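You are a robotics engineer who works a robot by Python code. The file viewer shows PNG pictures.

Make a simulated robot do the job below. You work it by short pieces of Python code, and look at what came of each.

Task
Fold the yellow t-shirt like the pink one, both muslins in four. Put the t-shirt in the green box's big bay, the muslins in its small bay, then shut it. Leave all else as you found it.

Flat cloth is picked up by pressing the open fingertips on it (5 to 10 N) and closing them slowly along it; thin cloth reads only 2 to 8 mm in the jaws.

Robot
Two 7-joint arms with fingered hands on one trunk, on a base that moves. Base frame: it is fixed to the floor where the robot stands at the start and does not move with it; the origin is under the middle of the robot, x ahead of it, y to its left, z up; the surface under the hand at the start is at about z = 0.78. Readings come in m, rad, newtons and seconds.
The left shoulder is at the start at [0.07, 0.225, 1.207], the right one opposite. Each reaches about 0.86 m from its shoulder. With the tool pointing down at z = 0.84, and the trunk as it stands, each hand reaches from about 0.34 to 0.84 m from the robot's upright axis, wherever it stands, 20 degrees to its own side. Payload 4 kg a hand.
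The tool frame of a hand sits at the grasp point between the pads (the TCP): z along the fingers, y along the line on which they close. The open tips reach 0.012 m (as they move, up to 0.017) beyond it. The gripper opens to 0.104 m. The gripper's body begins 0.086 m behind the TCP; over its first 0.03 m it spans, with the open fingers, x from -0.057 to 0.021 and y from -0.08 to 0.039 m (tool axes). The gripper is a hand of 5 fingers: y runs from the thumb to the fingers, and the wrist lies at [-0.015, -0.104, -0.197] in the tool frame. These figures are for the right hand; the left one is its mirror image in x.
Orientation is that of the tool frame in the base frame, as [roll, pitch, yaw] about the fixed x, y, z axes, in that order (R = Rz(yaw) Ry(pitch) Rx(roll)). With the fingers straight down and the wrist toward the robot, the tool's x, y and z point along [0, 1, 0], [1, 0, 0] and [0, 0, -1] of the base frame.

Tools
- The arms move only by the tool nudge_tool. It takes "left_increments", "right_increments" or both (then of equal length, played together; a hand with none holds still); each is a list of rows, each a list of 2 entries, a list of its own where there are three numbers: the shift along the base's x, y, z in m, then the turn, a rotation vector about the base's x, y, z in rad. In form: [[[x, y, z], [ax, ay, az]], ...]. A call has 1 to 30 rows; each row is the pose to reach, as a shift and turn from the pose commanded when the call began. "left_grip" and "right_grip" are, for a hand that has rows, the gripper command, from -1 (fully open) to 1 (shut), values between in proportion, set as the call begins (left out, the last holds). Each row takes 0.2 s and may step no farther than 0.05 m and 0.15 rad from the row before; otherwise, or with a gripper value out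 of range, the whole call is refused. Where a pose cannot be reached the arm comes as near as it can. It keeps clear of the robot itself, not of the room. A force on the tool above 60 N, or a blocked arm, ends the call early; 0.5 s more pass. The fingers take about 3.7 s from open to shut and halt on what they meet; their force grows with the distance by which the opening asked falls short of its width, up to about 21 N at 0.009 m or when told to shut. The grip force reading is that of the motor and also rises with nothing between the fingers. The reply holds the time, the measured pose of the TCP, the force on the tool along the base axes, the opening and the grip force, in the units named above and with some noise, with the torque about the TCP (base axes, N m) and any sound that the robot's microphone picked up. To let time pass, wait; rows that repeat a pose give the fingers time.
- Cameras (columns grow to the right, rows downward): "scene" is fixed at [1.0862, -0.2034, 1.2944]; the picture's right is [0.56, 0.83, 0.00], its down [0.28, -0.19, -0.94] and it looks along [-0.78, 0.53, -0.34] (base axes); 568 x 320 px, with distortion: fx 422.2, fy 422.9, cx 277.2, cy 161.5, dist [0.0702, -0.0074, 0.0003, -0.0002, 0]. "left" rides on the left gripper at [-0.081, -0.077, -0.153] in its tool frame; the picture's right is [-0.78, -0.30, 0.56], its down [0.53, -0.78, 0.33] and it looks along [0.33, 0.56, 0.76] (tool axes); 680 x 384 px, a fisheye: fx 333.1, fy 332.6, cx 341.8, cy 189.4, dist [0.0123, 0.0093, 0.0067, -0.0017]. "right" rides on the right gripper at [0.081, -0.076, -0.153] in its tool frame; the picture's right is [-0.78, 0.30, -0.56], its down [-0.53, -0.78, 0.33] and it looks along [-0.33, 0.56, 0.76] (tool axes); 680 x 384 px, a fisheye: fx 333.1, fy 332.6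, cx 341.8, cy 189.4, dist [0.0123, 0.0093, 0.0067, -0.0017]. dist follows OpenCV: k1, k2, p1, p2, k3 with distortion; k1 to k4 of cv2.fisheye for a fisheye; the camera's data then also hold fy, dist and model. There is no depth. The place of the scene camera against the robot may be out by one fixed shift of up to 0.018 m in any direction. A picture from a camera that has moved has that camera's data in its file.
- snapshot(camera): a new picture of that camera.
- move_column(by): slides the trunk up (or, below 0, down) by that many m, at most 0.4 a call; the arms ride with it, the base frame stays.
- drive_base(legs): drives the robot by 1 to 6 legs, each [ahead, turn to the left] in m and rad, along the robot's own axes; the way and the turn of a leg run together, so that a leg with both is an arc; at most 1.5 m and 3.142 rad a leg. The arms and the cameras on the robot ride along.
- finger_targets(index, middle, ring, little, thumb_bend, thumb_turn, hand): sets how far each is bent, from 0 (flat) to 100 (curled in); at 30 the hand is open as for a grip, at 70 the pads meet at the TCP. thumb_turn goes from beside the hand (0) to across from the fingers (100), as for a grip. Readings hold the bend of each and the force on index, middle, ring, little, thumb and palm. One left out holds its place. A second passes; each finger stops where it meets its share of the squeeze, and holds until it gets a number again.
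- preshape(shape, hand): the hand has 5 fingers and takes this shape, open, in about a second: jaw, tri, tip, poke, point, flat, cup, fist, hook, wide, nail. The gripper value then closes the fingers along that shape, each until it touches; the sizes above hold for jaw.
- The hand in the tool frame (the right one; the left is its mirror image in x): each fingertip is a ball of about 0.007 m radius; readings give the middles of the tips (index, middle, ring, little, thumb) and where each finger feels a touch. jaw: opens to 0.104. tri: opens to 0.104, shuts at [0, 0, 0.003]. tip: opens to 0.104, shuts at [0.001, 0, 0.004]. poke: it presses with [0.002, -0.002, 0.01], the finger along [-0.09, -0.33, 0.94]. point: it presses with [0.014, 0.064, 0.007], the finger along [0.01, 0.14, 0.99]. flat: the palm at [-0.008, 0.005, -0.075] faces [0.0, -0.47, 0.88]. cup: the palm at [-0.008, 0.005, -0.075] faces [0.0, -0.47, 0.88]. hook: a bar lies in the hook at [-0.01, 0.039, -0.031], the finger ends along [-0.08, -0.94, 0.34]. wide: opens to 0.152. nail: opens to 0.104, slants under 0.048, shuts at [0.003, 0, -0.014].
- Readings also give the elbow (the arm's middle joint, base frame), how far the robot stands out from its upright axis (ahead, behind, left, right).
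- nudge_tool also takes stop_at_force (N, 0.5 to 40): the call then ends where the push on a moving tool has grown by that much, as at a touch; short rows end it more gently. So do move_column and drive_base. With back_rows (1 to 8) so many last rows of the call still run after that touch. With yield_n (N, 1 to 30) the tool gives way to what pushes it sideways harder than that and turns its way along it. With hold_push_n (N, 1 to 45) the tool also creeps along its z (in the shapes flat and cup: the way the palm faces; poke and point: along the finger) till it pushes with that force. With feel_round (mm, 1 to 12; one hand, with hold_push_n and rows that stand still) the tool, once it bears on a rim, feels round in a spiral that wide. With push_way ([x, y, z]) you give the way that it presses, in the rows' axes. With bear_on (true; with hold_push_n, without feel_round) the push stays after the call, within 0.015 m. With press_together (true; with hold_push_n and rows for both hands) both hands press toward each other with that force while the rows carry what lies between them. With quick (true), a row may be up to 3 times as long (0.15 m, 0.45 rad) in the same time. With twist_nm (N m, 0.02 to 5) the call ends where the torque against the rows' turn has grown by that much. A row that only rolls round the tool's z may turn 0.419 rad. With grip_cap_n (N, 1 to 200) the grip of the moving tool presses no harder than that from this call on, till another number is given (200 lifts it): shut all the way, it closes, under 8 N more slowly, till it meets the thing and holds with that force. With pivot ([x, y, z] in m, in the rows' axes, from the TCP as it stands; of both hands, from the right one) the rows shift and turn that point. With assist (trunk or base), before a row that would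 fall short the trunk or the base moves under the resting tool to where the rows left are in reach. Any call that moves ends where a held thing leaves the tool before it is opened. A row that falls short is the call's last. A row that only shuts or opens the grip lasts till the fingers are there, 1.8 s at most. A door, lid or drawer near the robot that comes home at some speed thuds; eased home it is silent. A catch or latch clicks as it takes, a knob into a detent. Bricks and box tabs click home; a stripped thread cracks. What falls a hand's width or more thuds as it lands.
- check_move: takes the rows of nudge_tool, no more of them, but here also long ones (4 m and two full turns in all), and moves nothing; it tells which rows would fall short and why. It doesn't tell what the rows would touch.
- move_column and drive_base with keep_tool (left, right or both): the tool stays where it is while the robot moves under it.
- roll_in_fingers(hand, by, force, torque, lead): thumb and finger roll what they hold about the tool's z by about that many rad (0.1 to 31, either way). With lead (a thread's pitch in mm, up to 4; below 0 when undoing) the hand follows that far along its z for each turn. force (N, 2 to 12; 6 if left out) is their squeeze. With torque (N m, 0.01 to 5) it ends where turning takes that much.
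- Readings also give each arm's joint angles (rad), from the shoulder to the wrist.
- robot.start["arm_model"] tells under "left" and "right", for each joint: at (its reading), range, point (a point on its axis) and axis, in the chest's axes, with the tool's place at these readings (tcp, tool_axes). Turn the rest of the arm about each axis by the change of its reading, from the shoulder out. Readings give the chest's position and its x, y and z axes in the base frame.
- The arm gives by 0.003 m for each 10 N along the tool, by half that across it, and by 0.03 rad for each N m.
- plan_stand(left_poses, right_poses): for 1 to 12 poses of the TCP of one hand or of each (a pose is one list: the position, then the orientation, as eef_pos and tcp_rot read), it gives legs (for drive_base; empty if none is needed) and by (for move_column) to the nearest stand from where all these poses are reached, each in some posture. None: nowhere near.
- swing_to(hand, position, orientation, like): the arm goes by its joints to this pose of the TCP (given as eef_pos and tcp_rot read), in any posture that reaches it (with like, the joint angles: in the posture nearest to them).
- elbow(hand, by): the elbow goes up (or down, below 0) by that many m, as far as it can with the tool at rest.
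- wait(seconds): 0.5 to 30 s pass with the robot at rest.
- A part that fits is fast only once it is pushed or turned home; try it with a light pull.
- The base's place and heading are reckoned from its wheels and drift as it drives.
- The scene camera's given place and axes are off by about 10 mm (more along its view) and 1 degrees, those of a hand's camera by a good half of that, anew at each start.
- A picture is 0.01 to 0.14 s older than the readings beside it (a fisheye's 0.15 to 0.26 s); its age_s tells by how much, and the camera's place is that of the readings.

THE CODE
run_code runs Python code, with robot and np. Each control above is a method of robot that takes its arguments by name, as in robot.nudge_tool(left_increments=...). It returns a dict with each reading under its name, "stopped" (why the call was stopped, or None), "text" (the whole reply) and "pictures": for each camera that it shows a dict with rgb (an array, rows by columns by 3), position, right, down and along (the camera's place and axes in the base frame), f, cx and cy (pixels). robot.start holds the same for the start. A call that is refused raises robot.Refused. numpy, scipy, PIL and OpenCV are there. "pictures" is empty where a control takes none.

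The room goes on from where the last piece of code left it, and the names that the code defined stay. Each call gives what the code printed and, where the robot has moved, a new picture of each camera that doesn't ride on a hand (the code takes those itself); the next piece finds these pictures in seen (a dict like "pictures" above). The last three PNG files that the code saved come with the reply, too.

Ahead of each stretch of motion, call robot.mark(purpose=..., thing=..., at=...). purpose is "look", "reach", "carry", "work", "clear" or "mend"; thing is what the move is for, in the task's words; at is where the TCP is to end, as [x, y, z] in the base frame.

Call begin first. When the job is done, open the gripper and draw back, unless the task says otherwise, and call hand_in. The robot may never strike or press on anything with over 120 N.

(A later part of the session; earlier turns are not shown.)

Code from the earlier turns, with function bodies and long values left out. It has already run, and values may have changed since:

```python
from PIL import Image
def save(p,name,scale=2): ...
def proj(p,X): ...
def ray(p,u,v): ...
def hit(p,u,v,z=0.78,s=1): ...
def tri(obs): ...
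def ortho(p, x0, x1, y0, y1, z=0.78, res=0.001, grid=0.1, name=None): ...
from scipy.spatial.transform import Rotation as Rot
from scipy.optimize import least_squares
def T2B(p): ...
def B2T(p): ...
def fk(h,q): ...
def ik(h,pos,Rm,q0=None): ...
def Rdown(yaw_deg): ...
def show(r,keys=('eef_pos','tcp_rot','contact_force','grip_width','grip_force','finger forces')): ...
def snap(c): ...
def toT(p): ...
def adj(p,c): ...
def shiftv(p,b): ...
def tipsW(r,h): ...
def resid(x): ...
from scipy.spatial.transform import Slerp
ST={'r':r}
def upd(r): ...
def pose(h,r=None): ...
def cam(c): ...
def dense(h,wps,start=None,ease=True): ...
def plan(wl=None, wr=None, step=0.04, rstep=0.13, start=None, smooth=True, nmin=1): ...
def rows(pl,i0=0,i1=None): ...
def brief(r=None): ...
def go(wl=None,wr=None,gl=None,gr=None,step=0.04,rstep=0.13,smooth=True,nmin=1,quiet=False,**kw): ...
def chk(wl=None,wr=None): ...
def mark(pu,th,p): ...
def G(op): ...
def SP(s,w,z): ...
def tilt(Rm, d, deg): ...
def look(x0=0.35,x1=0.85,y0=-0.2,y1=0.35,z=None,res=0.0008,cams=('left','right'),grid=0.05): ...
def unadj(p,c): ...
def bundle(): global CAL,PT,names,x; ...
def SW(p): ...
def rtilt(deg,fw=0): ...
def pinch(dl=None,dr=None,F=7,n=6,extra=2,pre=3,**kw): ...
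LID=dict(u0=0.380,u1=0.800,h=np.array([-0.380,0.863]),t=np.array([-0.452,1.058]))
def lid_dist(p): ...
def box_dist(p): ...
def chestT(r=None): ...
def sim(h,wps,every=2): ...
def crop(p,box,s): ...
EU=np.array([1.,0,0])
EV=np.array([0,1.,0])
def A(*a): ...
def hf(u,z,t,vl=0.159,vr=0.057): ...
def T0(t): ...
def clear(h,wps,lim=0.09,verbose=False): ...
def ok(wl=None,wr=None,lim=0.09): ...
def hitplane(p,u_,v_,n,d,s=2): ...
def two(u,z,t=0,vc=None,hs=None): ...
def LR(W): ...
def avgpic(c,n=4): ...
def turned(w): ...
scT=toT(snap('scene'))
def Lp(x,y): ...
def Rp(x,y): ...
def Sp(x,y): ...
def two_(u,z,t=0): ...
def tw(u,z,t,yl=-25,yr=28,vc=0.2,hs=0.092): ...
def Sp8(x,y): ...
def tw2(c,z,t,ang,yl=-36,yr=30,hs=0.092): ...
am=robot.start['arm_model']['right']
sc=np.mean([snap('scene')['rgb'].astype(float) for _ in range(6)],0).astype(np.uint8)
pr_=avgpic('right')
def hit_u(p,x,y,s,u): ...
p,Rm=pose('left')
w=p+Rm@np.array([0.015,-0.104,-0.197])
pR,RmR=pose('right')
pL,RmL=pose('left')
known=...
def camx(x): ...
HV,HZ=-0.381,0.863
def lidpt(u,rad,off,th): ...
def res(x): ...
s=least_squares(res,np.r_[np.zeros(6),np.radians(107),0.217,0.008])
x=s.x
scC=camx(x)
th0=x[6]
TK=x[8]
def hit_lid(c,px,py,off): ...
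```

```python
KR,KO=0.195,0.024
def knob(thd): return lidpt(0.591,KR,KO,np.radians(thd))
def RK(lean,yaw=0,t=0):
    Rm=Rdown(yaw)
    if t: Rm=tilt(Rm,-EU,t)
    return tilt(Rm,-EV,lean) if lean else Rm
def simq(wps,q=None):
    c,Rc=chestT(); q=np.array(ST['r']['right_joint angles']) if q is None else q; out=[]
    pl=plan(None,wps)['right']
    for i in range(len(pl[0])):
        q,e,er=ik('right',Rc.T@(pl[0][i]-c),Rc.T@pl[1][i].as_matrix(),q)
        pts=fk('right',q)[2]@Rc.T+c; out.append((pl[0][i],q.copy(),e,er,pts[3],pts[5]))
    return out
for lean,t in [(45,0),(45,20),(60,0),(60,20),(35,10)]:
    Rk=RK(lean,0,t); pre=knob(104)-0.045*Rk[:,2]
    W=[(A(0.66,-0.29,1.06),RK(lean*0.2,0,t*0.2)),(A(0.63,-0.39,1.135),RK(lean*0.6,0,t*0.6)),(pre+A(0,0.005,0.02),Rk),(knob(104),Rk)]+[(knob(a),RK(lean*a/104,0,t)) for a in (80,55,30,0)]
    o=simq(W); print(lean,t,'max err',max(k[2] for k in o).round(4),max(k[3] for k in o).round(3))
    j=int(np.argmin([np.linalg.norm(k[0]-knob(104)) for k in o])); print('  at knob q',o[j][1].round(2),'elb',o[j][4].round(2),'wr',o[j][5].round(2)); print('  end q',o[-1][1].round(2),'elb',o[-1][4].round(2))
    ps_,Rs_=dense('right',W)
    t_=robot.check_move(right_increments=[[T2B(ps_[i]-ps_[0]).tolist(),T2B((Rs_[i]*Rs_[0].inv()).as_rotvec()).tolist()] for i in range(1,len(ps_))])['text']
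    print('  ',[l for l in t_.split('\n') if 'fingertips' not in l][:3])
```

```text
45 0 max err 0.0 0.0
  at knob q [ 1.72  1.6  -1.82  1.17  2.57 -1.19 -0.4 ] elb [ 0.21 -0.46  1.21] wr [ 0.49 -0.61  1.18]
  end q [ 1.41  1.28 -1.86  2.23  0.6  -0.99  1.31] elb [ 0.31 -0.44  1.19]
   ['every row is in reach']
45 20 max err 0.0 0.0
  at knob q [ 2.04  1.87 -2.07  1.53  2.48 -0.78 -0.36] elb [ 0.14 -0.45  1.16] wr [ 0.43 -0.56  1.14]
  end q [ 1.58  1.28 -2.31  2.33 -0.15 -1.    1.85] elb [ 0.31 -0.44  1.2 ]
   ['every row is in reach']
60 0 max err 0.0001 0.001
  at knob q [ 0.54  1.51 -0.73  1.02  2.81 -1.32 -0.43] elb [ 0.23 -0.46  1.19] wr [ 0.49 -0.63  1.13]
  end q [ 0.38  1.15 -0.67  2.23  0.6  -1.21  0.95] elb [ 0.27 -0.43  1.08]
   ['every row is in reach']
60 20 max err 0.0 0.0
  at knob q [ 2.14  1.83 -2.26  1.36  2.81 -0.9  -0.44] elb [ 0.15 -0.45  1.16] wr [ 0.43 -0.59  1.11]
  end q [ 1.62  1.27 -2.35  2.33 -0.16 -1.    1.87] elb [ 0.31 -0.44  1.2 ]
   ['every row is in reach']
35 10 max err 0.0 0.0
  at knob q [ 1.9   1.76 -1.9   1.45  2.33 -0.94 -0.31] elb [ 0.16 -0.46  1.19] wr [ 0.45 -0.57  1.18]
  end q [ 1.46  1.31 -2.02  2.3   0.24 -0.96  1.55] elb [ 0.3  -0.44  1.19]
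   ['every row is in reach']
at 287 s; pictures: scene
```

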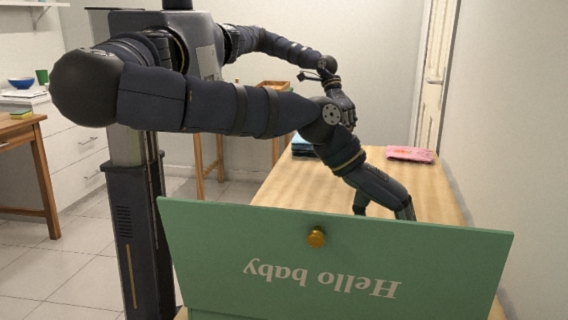

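```python
rg=np.array(am['range']); c_,Rc_=chestT(); q_now=np.array(ST['r']['right_joint angles'])
def Rlid(thd,yaw,t,l):
    Rm=Rdown(yaw)
    if t: Rm=tilt(Rm,-EU,t)
    if l: Rm=tilt(Rm,EV,l)
    return Rot.from_rotvec(EU*np.radians(thd)).as_matrix()@Rm
handpts=np.array([[0.081,-0.076,-0.153],[0.024,0.041,-0.06],[0.024,-0.052,-0.06],[-0.058,0.041,-0.04],[-0.058,-0.052,-0.09],[0,-0.055,-0.035],[-0.043,0.015,-0.012],[-0.028,0.015,0.0],[-0.015,-0.104,-0.197]])
rs=[]
for yaw in (-60,-40,-20,0,20):
  for t in (0,15,30):
    for l0,l1 in ((30,15),(40,15),(30,30),(45,20)):
        q=q_now.copy(); mm=9; qs=[]
        # approach
        R0=Rlid(104,yaw,t,l0); sl=Slerp([0,1],Rot.from_matrix([pose('right')[1],R0]))
        seq=[(A(0.66,-0.29,1.06),sl(0.2).as_matrix()),(A(0.63,-0.40,1.13),sl(0.55).as_matrix()),(knob(104)-0.05*R0[:,2]+A(0,0,0.02),sl(0.9).as_matrix())]+[(knob(a),Rlid(a,yaw,t,l1+(l0-l1)*a/104)) for a in (104,78,52,26,0)]
        err=0
        for p_,R_ in seq:
            q,e,er=ik('right',Rc_.T@(p_-c_),Rc_.T@R_,q); err=max(err,e,er/10); mm=min(mm,(q-rg[:,0]).min(),(rg[:,1]-q).min()); qs.append(q)
        el=fk('right',q)[2][3]@Rc_.T+c_
        hz=min((handpts@Rlid(0,yaw,t,l).T)[:,2].min() for l in (l0,l1))
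        rs.append((mm,err,yaw,t,l0,l1,np.abs(np.diff([q_now]+qs,axis=0)).sum(),hz,qs[3],qs[-1],el))
rs=[k for k in rs if k[1]<0.002]; rs.sort(key=lambda k:-k[0])
for k in rs[:14]: print('marg %.2f yaw %d t %d l %d/%d travel %.1f hz %.3f'%(k[0],k[2],k[3],k[4],k[5],k[6],k[7]),k[8].round(1),k[9].round(1),k[10].round(2))
```

```text
marg 0.20 yaw -20 t 0 l 45/20 travel 13.2 hz 0.011 [ 1.6  1.6 -1.8  1.1  2.6 -1.2 -0. ] [ 1.4  0.9 -1.9  2.2  0.5 -1.7  1.7] [ 0.41 -0.38  1.16]
marg 0.19 yaw -40 t 0 l 40/15 travel 12.5 hz 0.004 [ 1.7  1.6 -1.7  1.1  2.4 -1.3  0.4] [ 1.4  0.9 -1.9  2.2  0.6 -1.8  2. ] [ 0.43 -0.36  1.17]
marg 0.16 yaw -20 t 0 l 40/15 travel 13.6 hz 0.008 [ 1.6  1.6 -1.8  1.1  2.7 -1.3 -0. ] [ 1.4  1.  -1.8  2.2  0.5 -1.6  1.7] [ 0.39 -0.4   1.16]
marg 0.16 yaw -40 t 0 l 30/15 travel 13.9 hz 0.008 [ 1.5  1.5 -1.7  1.   2.6 -1.4  0.3] [ 1.4  0.9 -1.9  2.2  0.6 -1.8  2. ] [ 0.42 -0.37  1.16]
marg 0.11 yaw -40 t 0 l 45/20 travel 12.0 hz -0.000 [ 1.7  1.6 -1.8  1.2  2.3 -1.3  0.5] [ 1.4  0.8 -2.   2.1  0.6 -1.9  2.1] [ 0.45 -0.35  1.17]
marg 0.10 yaw -40 t 15 l 30/15 travel 13.5 hz 0.002 [ 1.8  1.7 -1.9  1.3  2.6 -1.1  0.5] [ 1.4  0.9 -2.   2.3  0.3 -1.9  2.2] [ 0.42 -0.37  1.15]
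marg 0.09 yaw -40 t 15 l 40/15 travel 12.3 hz -0.005 [ 1.8  1.7 -1.9  1.4  2.3 -1.   0.6] [ 1.4  0.9 -2.1  2.3  0.3 -1.8  2.2] [ 0.42 -0.37  1.16]
marg 0.09 yaw -20 t 15 l 40/15 travel 13.8 hz 0.004 [ 1.9  1.8 -2.   1.4  2.6 -0.9  0.1] [ 1.4  1.  -2.1  2.3  0.1 -1.6  1.9] [ 0.39 -0.4   1.17]
marg 0.08 yaw -40 t 15 l 45/20 travel 11.9 hz -0.009 [ 1.8  1.8 -1.9  1.5  2.2 -1.   0.6] [ 1.4  0.8 -2.1  2.2  0.3 -1.9  2.2] [ 0.44 -0.36  1.16]
marg 0.07 yaw -20 t 15 l 45/20 travel 13.3 hz 0.001 [ 1.9  1.8 -2.   1.4  2.5 -0.9  0.1] [ 1.4  1.  -2.1  2.3  0.1 -1.7  1.9] [ 0.4  -0.39  1.17]
marg 0.05 yaw -60 t 0 l 40/15 travel 11.5 hz -0.004 [ 1.7  1.5 -1.7  1.1  2.2 -1.5  0.8] [ 1.5  0.7 -2.   2.1  0.8 -2.   2.4] [ 0.46 -0.33  1.17]
marg 0.05 yaw -60 t 15 l 45/20 travel 11.1 hz -0.015 [ 1.8  1.7 -1.8  1.4  2.  -1.2  1.1] [ 1.6  0.6 -2.3  2.1  0.7 -2.   2.7] [ 0.48 -0.3   1.2 ]
marg 0.05 yaw 0 t 30 l 40/15 travel 16.7 hz 0.002 [ 2.5  2.1 -2.4  1.5  2.5 -0.8 -0.2] [ 1.6  1.1 -2.5  2.3 -0.4 -1.4  1.9] [ 0.36 -0.42  1.19]
marg 0.05 yaw -40 t 15 l 30/30 travel 14.4 hz 0.002 [ 1.8  1.7 -1.9  1.3  2.6 -1.1  0.5] [ 1.6  0.5 -2.4  2.2  0.5 -2.   2.5] [ 0.5  -0.28  1.21]
at 287 s; pictures: none, as the robot has not moved
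```

```python
LID['h']=np.array([HV,HZ]); LID['t']=lidpt(0,0.217,0.003,th0)[1:]
YK=-15
def RKn(a): return Rlid(a,YK,0,10+31*a/104)
R0=RKn(104); sl=Slerp([0,1],Rot.from_matrix([pose('right')[1],R0]))
pre=knob(104)-0.05*R0[:,2]
WA=[(A(0.64,-0.275,1.05),sl(0.06).as_matrix()),(A(0.61,-0.31,1.12),sl(0.2).as_matrix())]
WB=[(A(0.60,-0.40,1.155),sl(0.5).as_matrix()),(A(0.595,-0.48,1.13),sl(0.85).as_matrix()),(pre,R0)]
hp=np.array([[0.081,-0.076,-0.153],[0.024,0.055,-0.05],[0.024,-0.055,-0.06],[-0.058,0.055,-0.03],[-0.058,-0.052,-0.09],[0,-0.06,-0.035],[-0.043,0.03,-0.012],[-0.028,0.03,0.0],[0.006,0.03,0.004],[0,-0.03,0.003]])
pl=plan(None,WA+WB)['right']
print('hand-lid min',[round(min(lid_dist(p_+R_.as_matrix()@h) for h in hp),3) for p_,R_ in zip(pl[0],pl[1])])
print(pre, R0.round(2))
if ok(None,WA+WB,0.085):
    mark('reach','green box lid knob',knob(104))
    r=go(None,WA,gr=G(0.046),step=0.04)
    ps=look(0.35,0.85,-0.42,-0.12,z=0.805,cams=('right',),res=0.0006)
```

```text
hand-lid min [np.float64(0.087), np.float64(0.093), np.float64(0.096), np.float64(0.096), np.float64(0.089), np.float64(0.083), np.float64(0.074), np.float64(0.068), np.float64(0.062), np.float64(0.063), np.float64(0.069), np.float64(0.062), np.float64(0.055)]
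[ 0.591  -0.496   1.0691] [[ 0.26  0.97  0.  ]
 [ 0.44 -0.12  0.89]
 [ 0.86 -0.23 -0.45]]
reach ok
clearance lid 0.127 box 0.285 elbow end [ 0.26 -0.45  1.21]
t 288.8 stopped None chest z 1.2091
  left p [0.5403 0.4298 0.9294] y [ 0.58 -0.82  0.  ] z [-0.   -0.01 -1.  ] F [ 0.4 -0.3  1.1] w 0.0304 gf 0.0 ff [0.0, 0.1, 0.0, 0.0, 0.0, 0.1] elb [0.22 0.65 1.2 ]
  right p [ 0.6106 -0.3096  1.1206] y [ 1.   -0.04 -0.03] z [-0.02  0.22 -0.98] F [-0.5  0.1 -0.6] w 0.0454 gf 0.0 ff [0.0, 0.1, 0.1, 0.1, 0.0, 0.1] elb [ 0.23 -0.46  1.22]
   ["right joints allow a turn about the tool's z of: [2.618, -2.269]"]
at 289 s; pictures: scene, r.png, o.png
```

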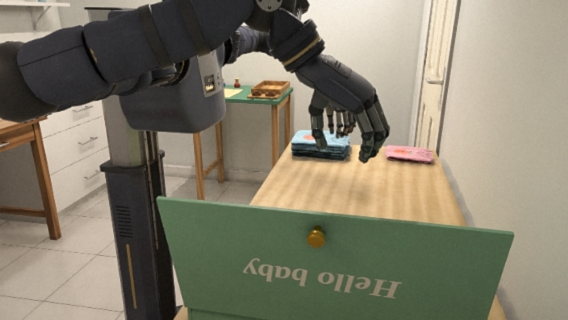

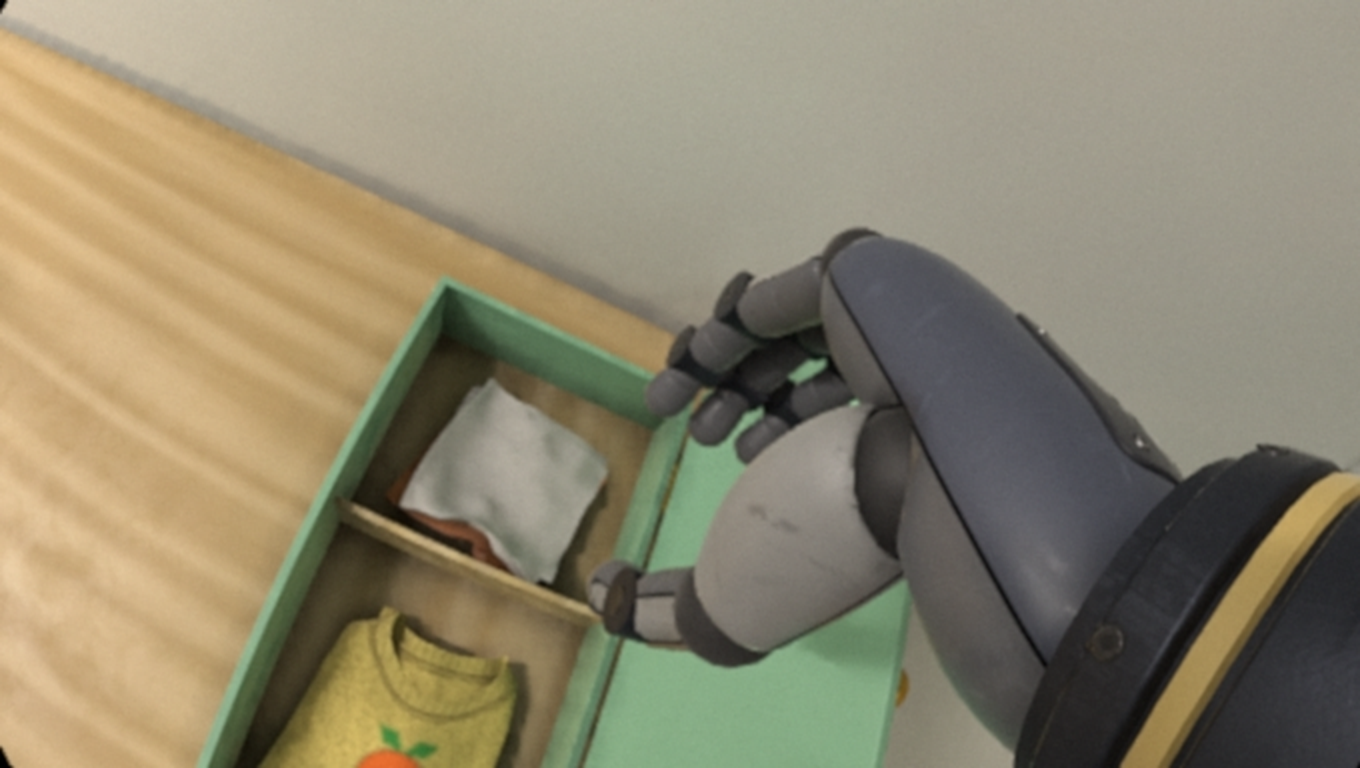

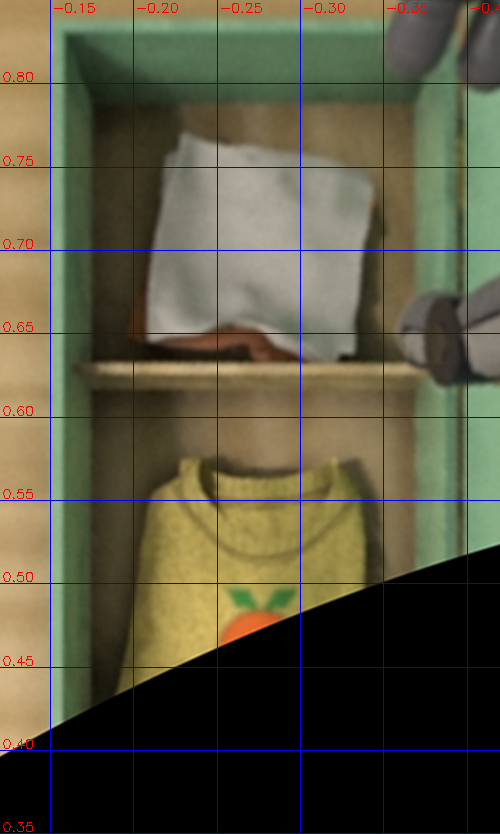

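```python
pA=ps['right']
if ok(None,WB,0.085):
    r=go(None,WB,step=0.035,rstep=0.11)
    pB=avgpic('right'); save(pB,'r.png')
    sc=np.mean([snap('scene')['rgb'].astype(float) for _ in range(4)],0).astype(np.uint8)
    Image.fromarray(sc[150:280,230:400]).resize((1190,910),Image.BICUBIC).save('s.png')
    print('knob predicted in right cam',(np.ravel(proj(pB,knob(104)[None]))+.5)*2-.5)
    for t in tipsW(r,'right'): print(t.round(3),((np.ravel(proj(scC,t[None]))-[230,150])+.5)*7-.5)
```

```text
reach ok
clearance lid 0.156 box 0.364 elbow end [ 0.26 -0.45  1.21]
t 291.2 stopped None chest z 1.2079
  left p [0.5396 0.43   0.9297] y [ 0.58 -0.82  0.  ] z [-0. -0. -1.] F [ 0.2 -1.1  2.2] w 0.0304 gf 0.1 ff [0.0, 0.1, 0.1, 0.0, 0.0, 0.0] elb [0.22 0.65 1.2 ]
  right p [ 0.5901 -0.4963  1.0697] y [ 0.97 -0.12 -0.23] z [ 0.    0.89 -0.46] F [ 0.8  0.2 -0.9] w 0.0454 gf 0.1 ff [0.0, 0.1, 0.1, 0.0, 0.0, 0.0] elb [ 0.26 -0.45  1.21]
   ["right joints allow a turn about the tool's z of: [1.571, -0.524]"]
knob predicted in right cam [579.6412 513.7215]
[ 0.621 -0.494  1.066] [759.0171 679.3682]
[ 0.616 -0.501  1.052] [719.8702 780.1526]
[ 0.613 -0.511  1.039] [686.413  893.4299]
[ 0.61 -0.53  1.03] [ 647.2619 1014.4958]
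[ 0.56  -0.491  1.075] [368.6365 574.5629]
at 291 s; pictures: scene, r.png, s.png
```

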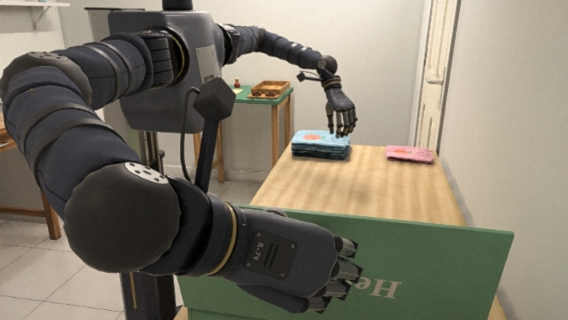

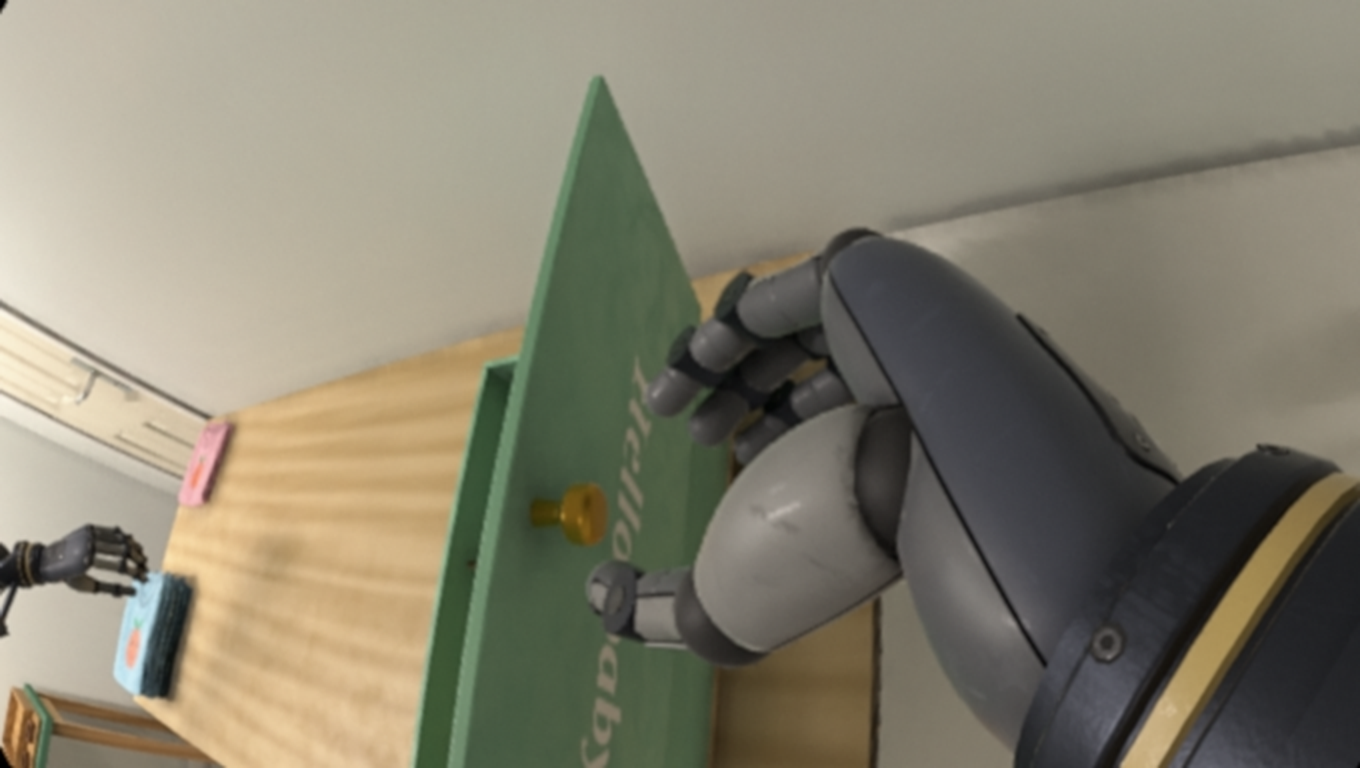

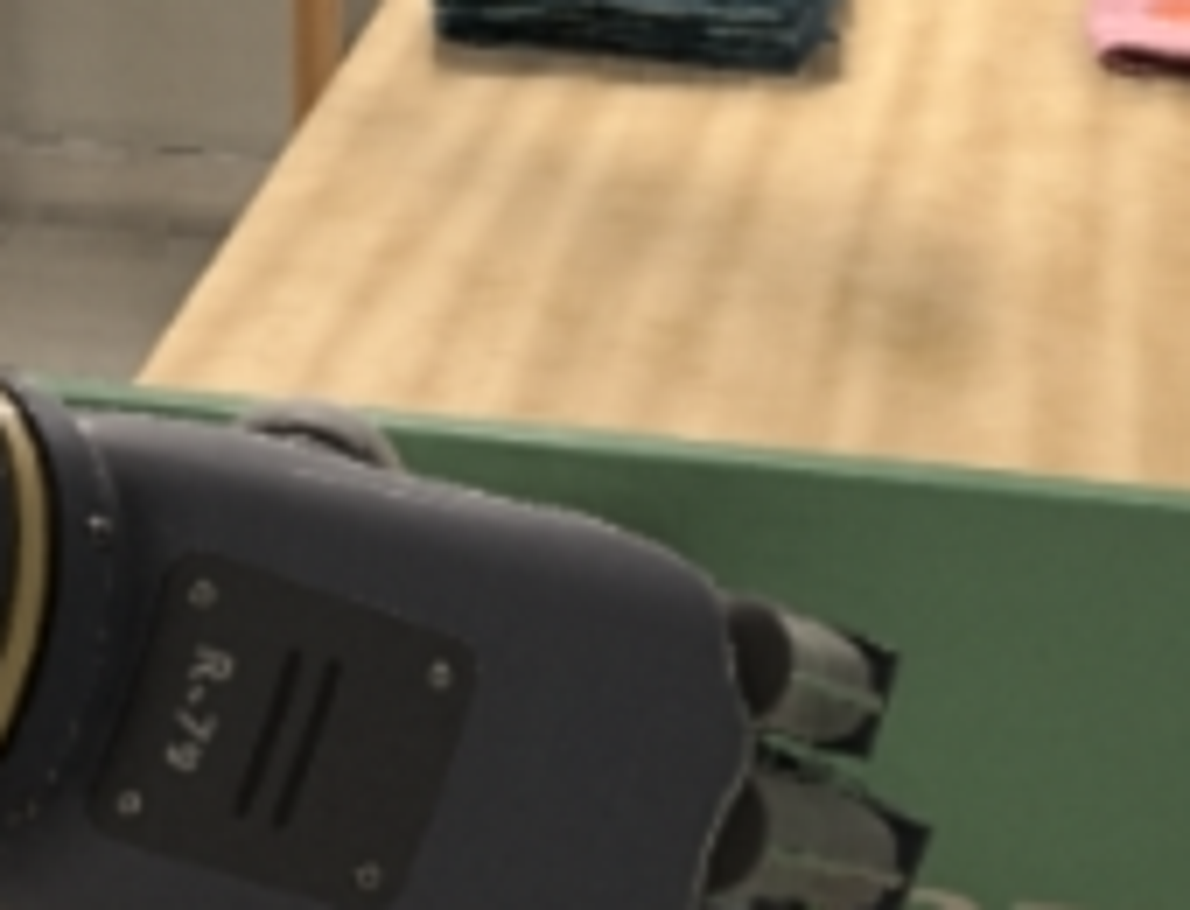

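```python
top,e1=tri([(pB,594,516,2),(scC,285+460/15-.5,205+545/15-.5,1)])
base,e2=tri([(pB,535,513,2),(scC,285+492/15-.5,205+350/15-.5,1)])
print(top.round(4),e1,base.round(4),e2,np.linalg.norm(top-base))
n0=A(0,-np.sin(th0),np.cos(th0)); e0=A(0,np.cos(th0),np.sin(th0))
K=top-0.0045*n0; print('head',K.round(4),'rad',(K-A(0,HV,HZ))@e0,'off',(K-A(0,HV,HZ))@n0)
tcpK=K-R0@np.array([-0.001,0,0.003]); print(tcpK)
if np.linalg.norm(K-knob(103.6))<0.008:
    r=go(None,[(tcpK,R0)],step=0.012,stop_at_force=6)
    pC=avgpic('right',2); Image.fromarray(pC['rgb'][150:350,230:430]).resize((1000,1000),Image.BICUBIC).save('r.png')
    for t in tipsW(r,'right'): print('tip rel knob: u %.4f rad %.4f nrm %.4f'%((t-K)[0],(t-K)@e0,(t-K)@n0))
    print('knob predicted',((np.ravel(proj(pC,K[None]))-[230,150])+.5)*5-.5,'top',((np.ravel(proj(pC,top[None]))-[230,150])+.5)*5-.5)
```

```text
[ 0.5911 -0.4566  1.0464] [0.0013565831296849559, 0.0013565831296849385] [ 0.591  -0.4354  1.0523] [0.0009576459380285916, 0.0009576459380284554] 0.022032043975530064
head [ 0.5911 -0.4523  1.0475] rad 0.19607591749828632 off 0.025848207937278007
[ 0.5914 -0.4545  1.0497]
t 293.6 stopped None chest z 1.2079
  left p [0.5399 0.4294 0.9299] y [ 0.58 -0.82  0.  ] z [-0. -0. -1.] F [-0.2 -1.3  2.6] w 0.0304 gf 0.0 ff [0.0, 0.0, 0.0, 0.0, 0.0, 0.0] elb [0.22 0.65 1.2 ]
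  right p [ 0.5917 -0.4543  1.0492] y [ 0.97 -0.11 -0.23] z [-0.    0.89 -0.46] F [ 2.1 -0.4 -1.1] w 0.0454 gf 0.0 ff [0.0, 0.0, 0.0, 0.1, 0.4, 0.0] elb [ 0.23 -0.46  1.2 ]
   ["right joints allow a turn about the tool's z of: [1.745, 0.0]"]
tip rel knob: u 0.0316 rad -0.0024 nrm -0.0002
tip rel knob: u 0.0270 rad -0.0141 nrm 0.0100
tip rel knob: u 0.0236 rad -0.0246 nrm 0.0233
tip rel knob: u 0.0204 rad -0.0282 nrm 0.0433
tip rel knob: u -0.0295 rad 0.0061 nrm -0.0042
knob predicted [485.4492 474.5264] top [523.5596 474.7302]
at 294 s; pictures: scene, r.png
```

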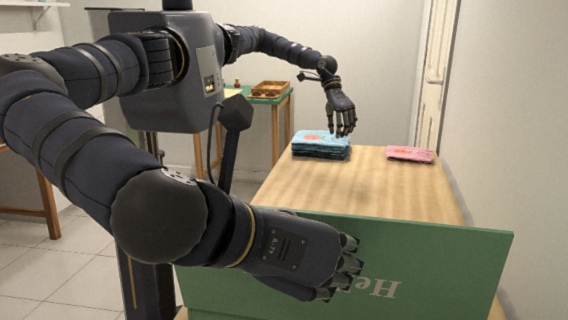

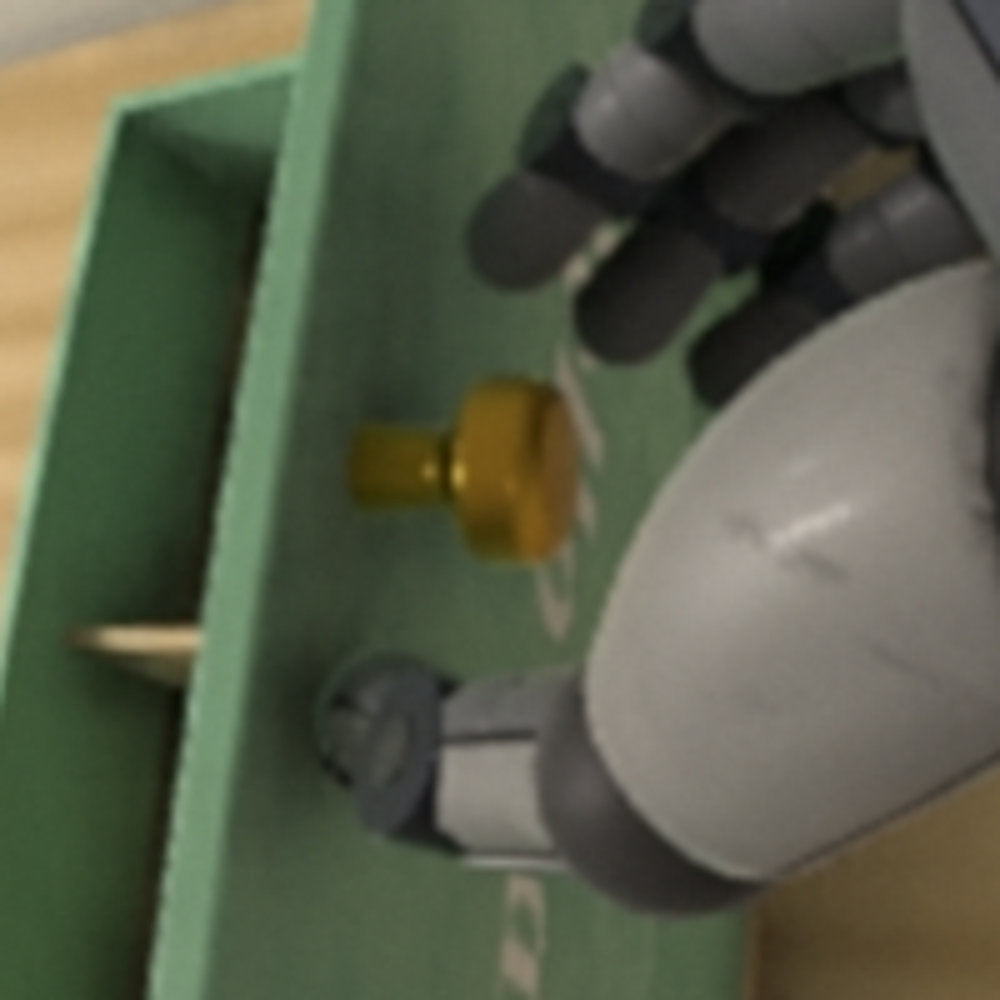

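```python
Image.fromarray(pB['rgb'][227:287,255:315]).resize((900,900),Image.BICUBIC).save('l.png')
pC=avgpic('right',5); Image.fromarray(pC['rgb'][214:274,295:355]).resize((900,900),Image.BICUBIC).save('r.png')
for t in tipsW(ST['r'],'right'): print(((np.ravel(proj(pC,t[None]))-[230,150])+.5)*5-.5)
```

```text
[515.9561 233.6466]
[616.2353 304.9901]
[733.6456 359.2899]
[891.3566 389.1347]
[403.0361 719.0343]
at 294 s; pictures: l.png, r.png
```

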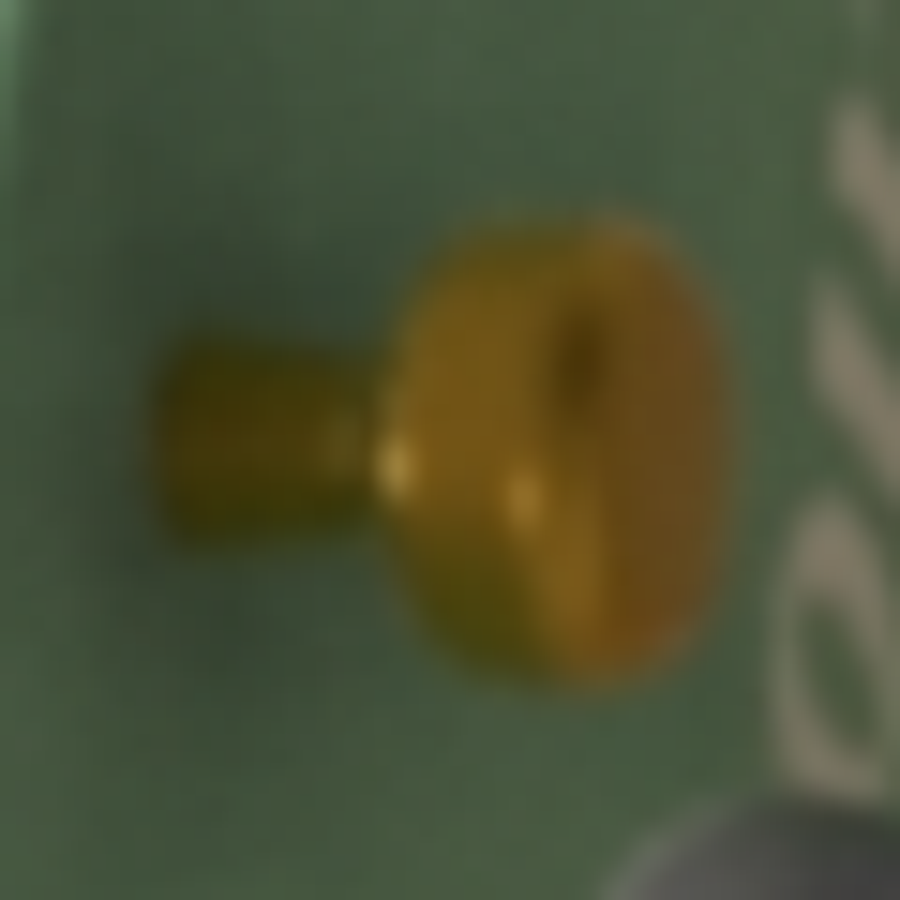

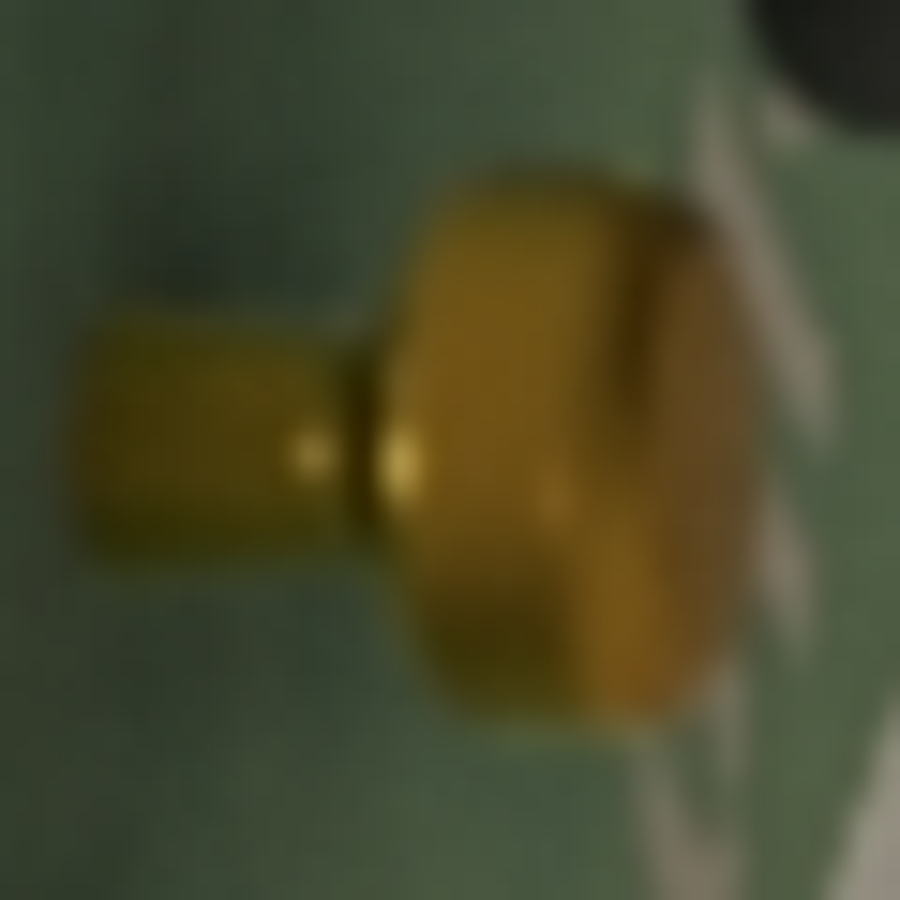

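```python
oB=(pB,255+562/15-.5,227+450/15-.5,1); oC=(pC,295+575/15-.5,214+447/15-.5,1); oS=(scC,285+462/15-.5,205+512/15-.5,1)
for ob in ([oB,oC],[oC,oS],[oB,oS],[oB,oC,oS]):
    X,e=tri(ob); print(X.round(4),np.round(e,4),'rel K: rad %.4f nrm %.4f'%((X-K)@e0,(X-K)@n0))
print(tri([(pB,255+205/15-.5,227+440/15-.5,1),(pC,295+120/15-.5,214+440/15-.5,1)]))
```

```text
[ 0.587  -0.4634  1.059 ] [0.0002 0.0002] rel K: rad 0.0138 nrm 0.0081
[ 0.5915 -0.4571  1.05  ] [0.001 0.001] rel K: rad 0.0036 nrm 0.0041
[ 0.5912 -0.4542  1.0482] [0.0009 0.0009] rel K: rad 0.0012 nrm 0.0017
[ 0.5911 -0.4562  1.0494] [0.0011 0.001  0.0013] rel K: rad 0.0027 nrm 0.0034
(array([ 0.5866, -0.448 ,  1.0643]), [0.00027629406884527975, 0.0002762940688451613])
at 294 s; pictures: none, as the robot has not moved
```

```python
save(pC,'r.png')
def over(pic,name):
    im=Image.fromarray(pic['rgb']).resize((1360,768),Image.BICUBIC); from PIL import ImageDraw
    d=ImageDraw.Draw(im)
    for off,col in ((0,'red'),(TK,'yellow')):
        for u in np.linspace(0.381,0.802,40):
            x_,y_=(np.ravel(proj(pic,lidpt(u,0.2167,off,th0)[None]))+.5)*2-.5; d.ellipse([x_-1.5,y_-1.5,x_+1.5,y_+1.5],fill=col)
    for u in np.linspace(0.381,0.802,40):
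        x_,y_=(np.ravel(proj(pic,A(u,-0.166,0.862)[None]))+.5)*2-.5; d.ellipse([x_-1.5,y_-1.5,x_+1.5,y_+1.5],fill='blue')
    return im
a=over(pB,'').crop((400,0,800,768)); b=over(pC,'').crop((400,0,800,768)); c=over(pA,'').crop((700,0,1100,768))
o=Image.new('RGB',(1200,768)); o.paste(a,(0,0)); o.paste(b,(400,0)); o.paste(c,(800,0)); o.resize((1800,1152),Image.BICUBIC).save('o.png')
print(pB['position'],pC['position'],pB['along'],pC['along'])
print(tri([(pB,599,76,2),(pr_,1232,339,2)]))
print(ST['r']['right_finger forces'])
```

```text
[ 0.5323 -0.5911  1.2205] [ 0.5349 -0.5494  1.2   ] [ 0.458   0.4525 -0.7652] [ 0.4533  0.4554 -0.7662]
(array([ 0.8031, -0.4389,  1.073 ]), [0.0012482272733602157, 0.0012482272733600691])
[0.0, 0.0, 0.0, 0.1, 0.4, 0.0]
at 294 s; pictures: r.png, o.png
```

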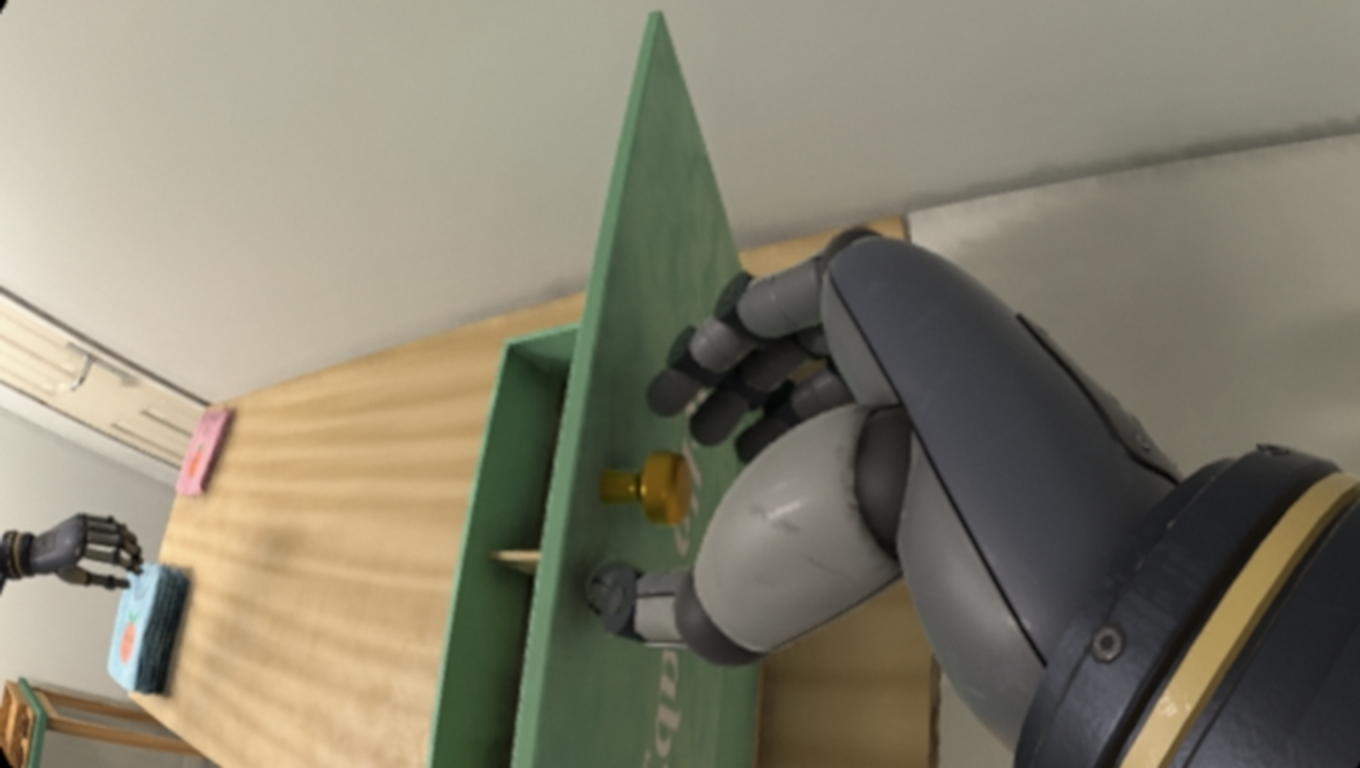

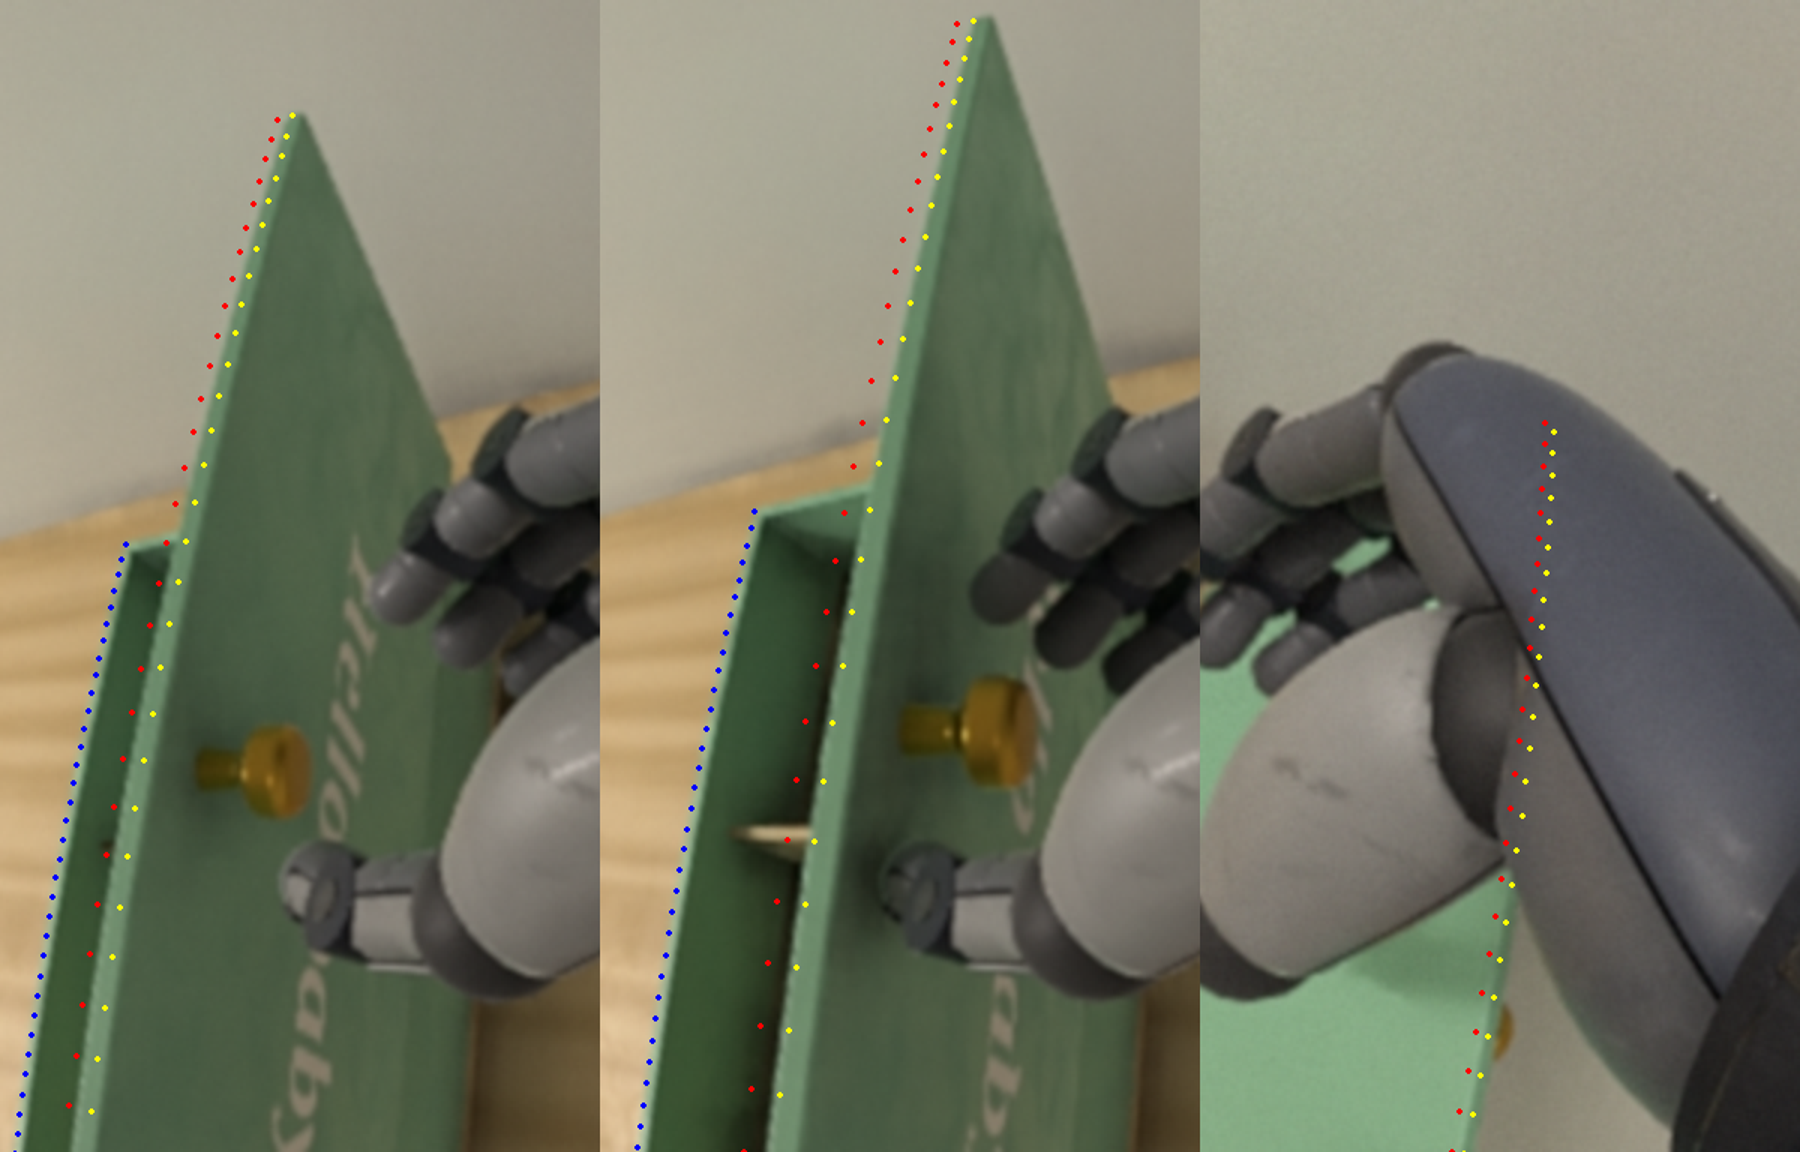

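```python
p,Rm=pose('right')
tg=tcpK+0.005*n0+0.002*e0
r=go(None,[(tg,R0)],step=0.003,quiet=True)
r=go(None,[(tg,R0)],gr=1,nmin=8,grip_cap_n=15)
print(r['right_bend']); 
K2=A(0.5915,-0.457,1.05)
for t in tipsW(r,'right'): print('tip rel knob: u %.4f rad %.4f nrm %.4f'%((t-K2)[0],(t-K2)@e0,(t-K2)@n0))
pC2=avgpic('right',2); Image.fromarray(pC2['rgb'][150:350,230:430]).resize((1000,1000),Image.BICUBIC).save('r.png')
```

```text
t 297.4 stopped None chest z 1.2079
  left p [0.5394 0.4294 0.93  ] y [ 0.58 -0.82  0.  ] z [-0. -0. -1.] F [-0.2 -1.1  2.6] w 0.0304 gf 0.0 ff [0.0, 0.0, 0.1, 0.0, 0.0, 0.0] elb [0.22 0.65 1.2 ]
  right p [ 0.5907 -0.4603  1.051 ] y [ 0.97 -0.12 -0.23] z [ 0.    0.89 -0.46] F [-2.  -0.9  0.1] w 0.0109 gf 14.8 ff [8.6, 2.2, 0.0, 0.0, 12.3, 0.0] elb [ 0.23 -0.46  1.2 ]
   ["right joints allow a turn about the tool's z of: [1.745, 0.0]"]
[64.0, 68.0, 70.0, 70.0, 65.0, 100.0]
tip rel knob: u 0.0149 rad 0.0014 nrm -0.0018
tip rel knob: u 0.0061 rad -0.0108 nrm 0.0094
tip rel knob: u -0.0011 rad -0.0205 nrm 0.0215
tip rel knob: u -0.0033 rad -0.0229 nrm 0.0402
tip rel knob: u -0.0139 rad 0.0021 nrm -0.0013
at 297 s; pictures: scene, r.png
```

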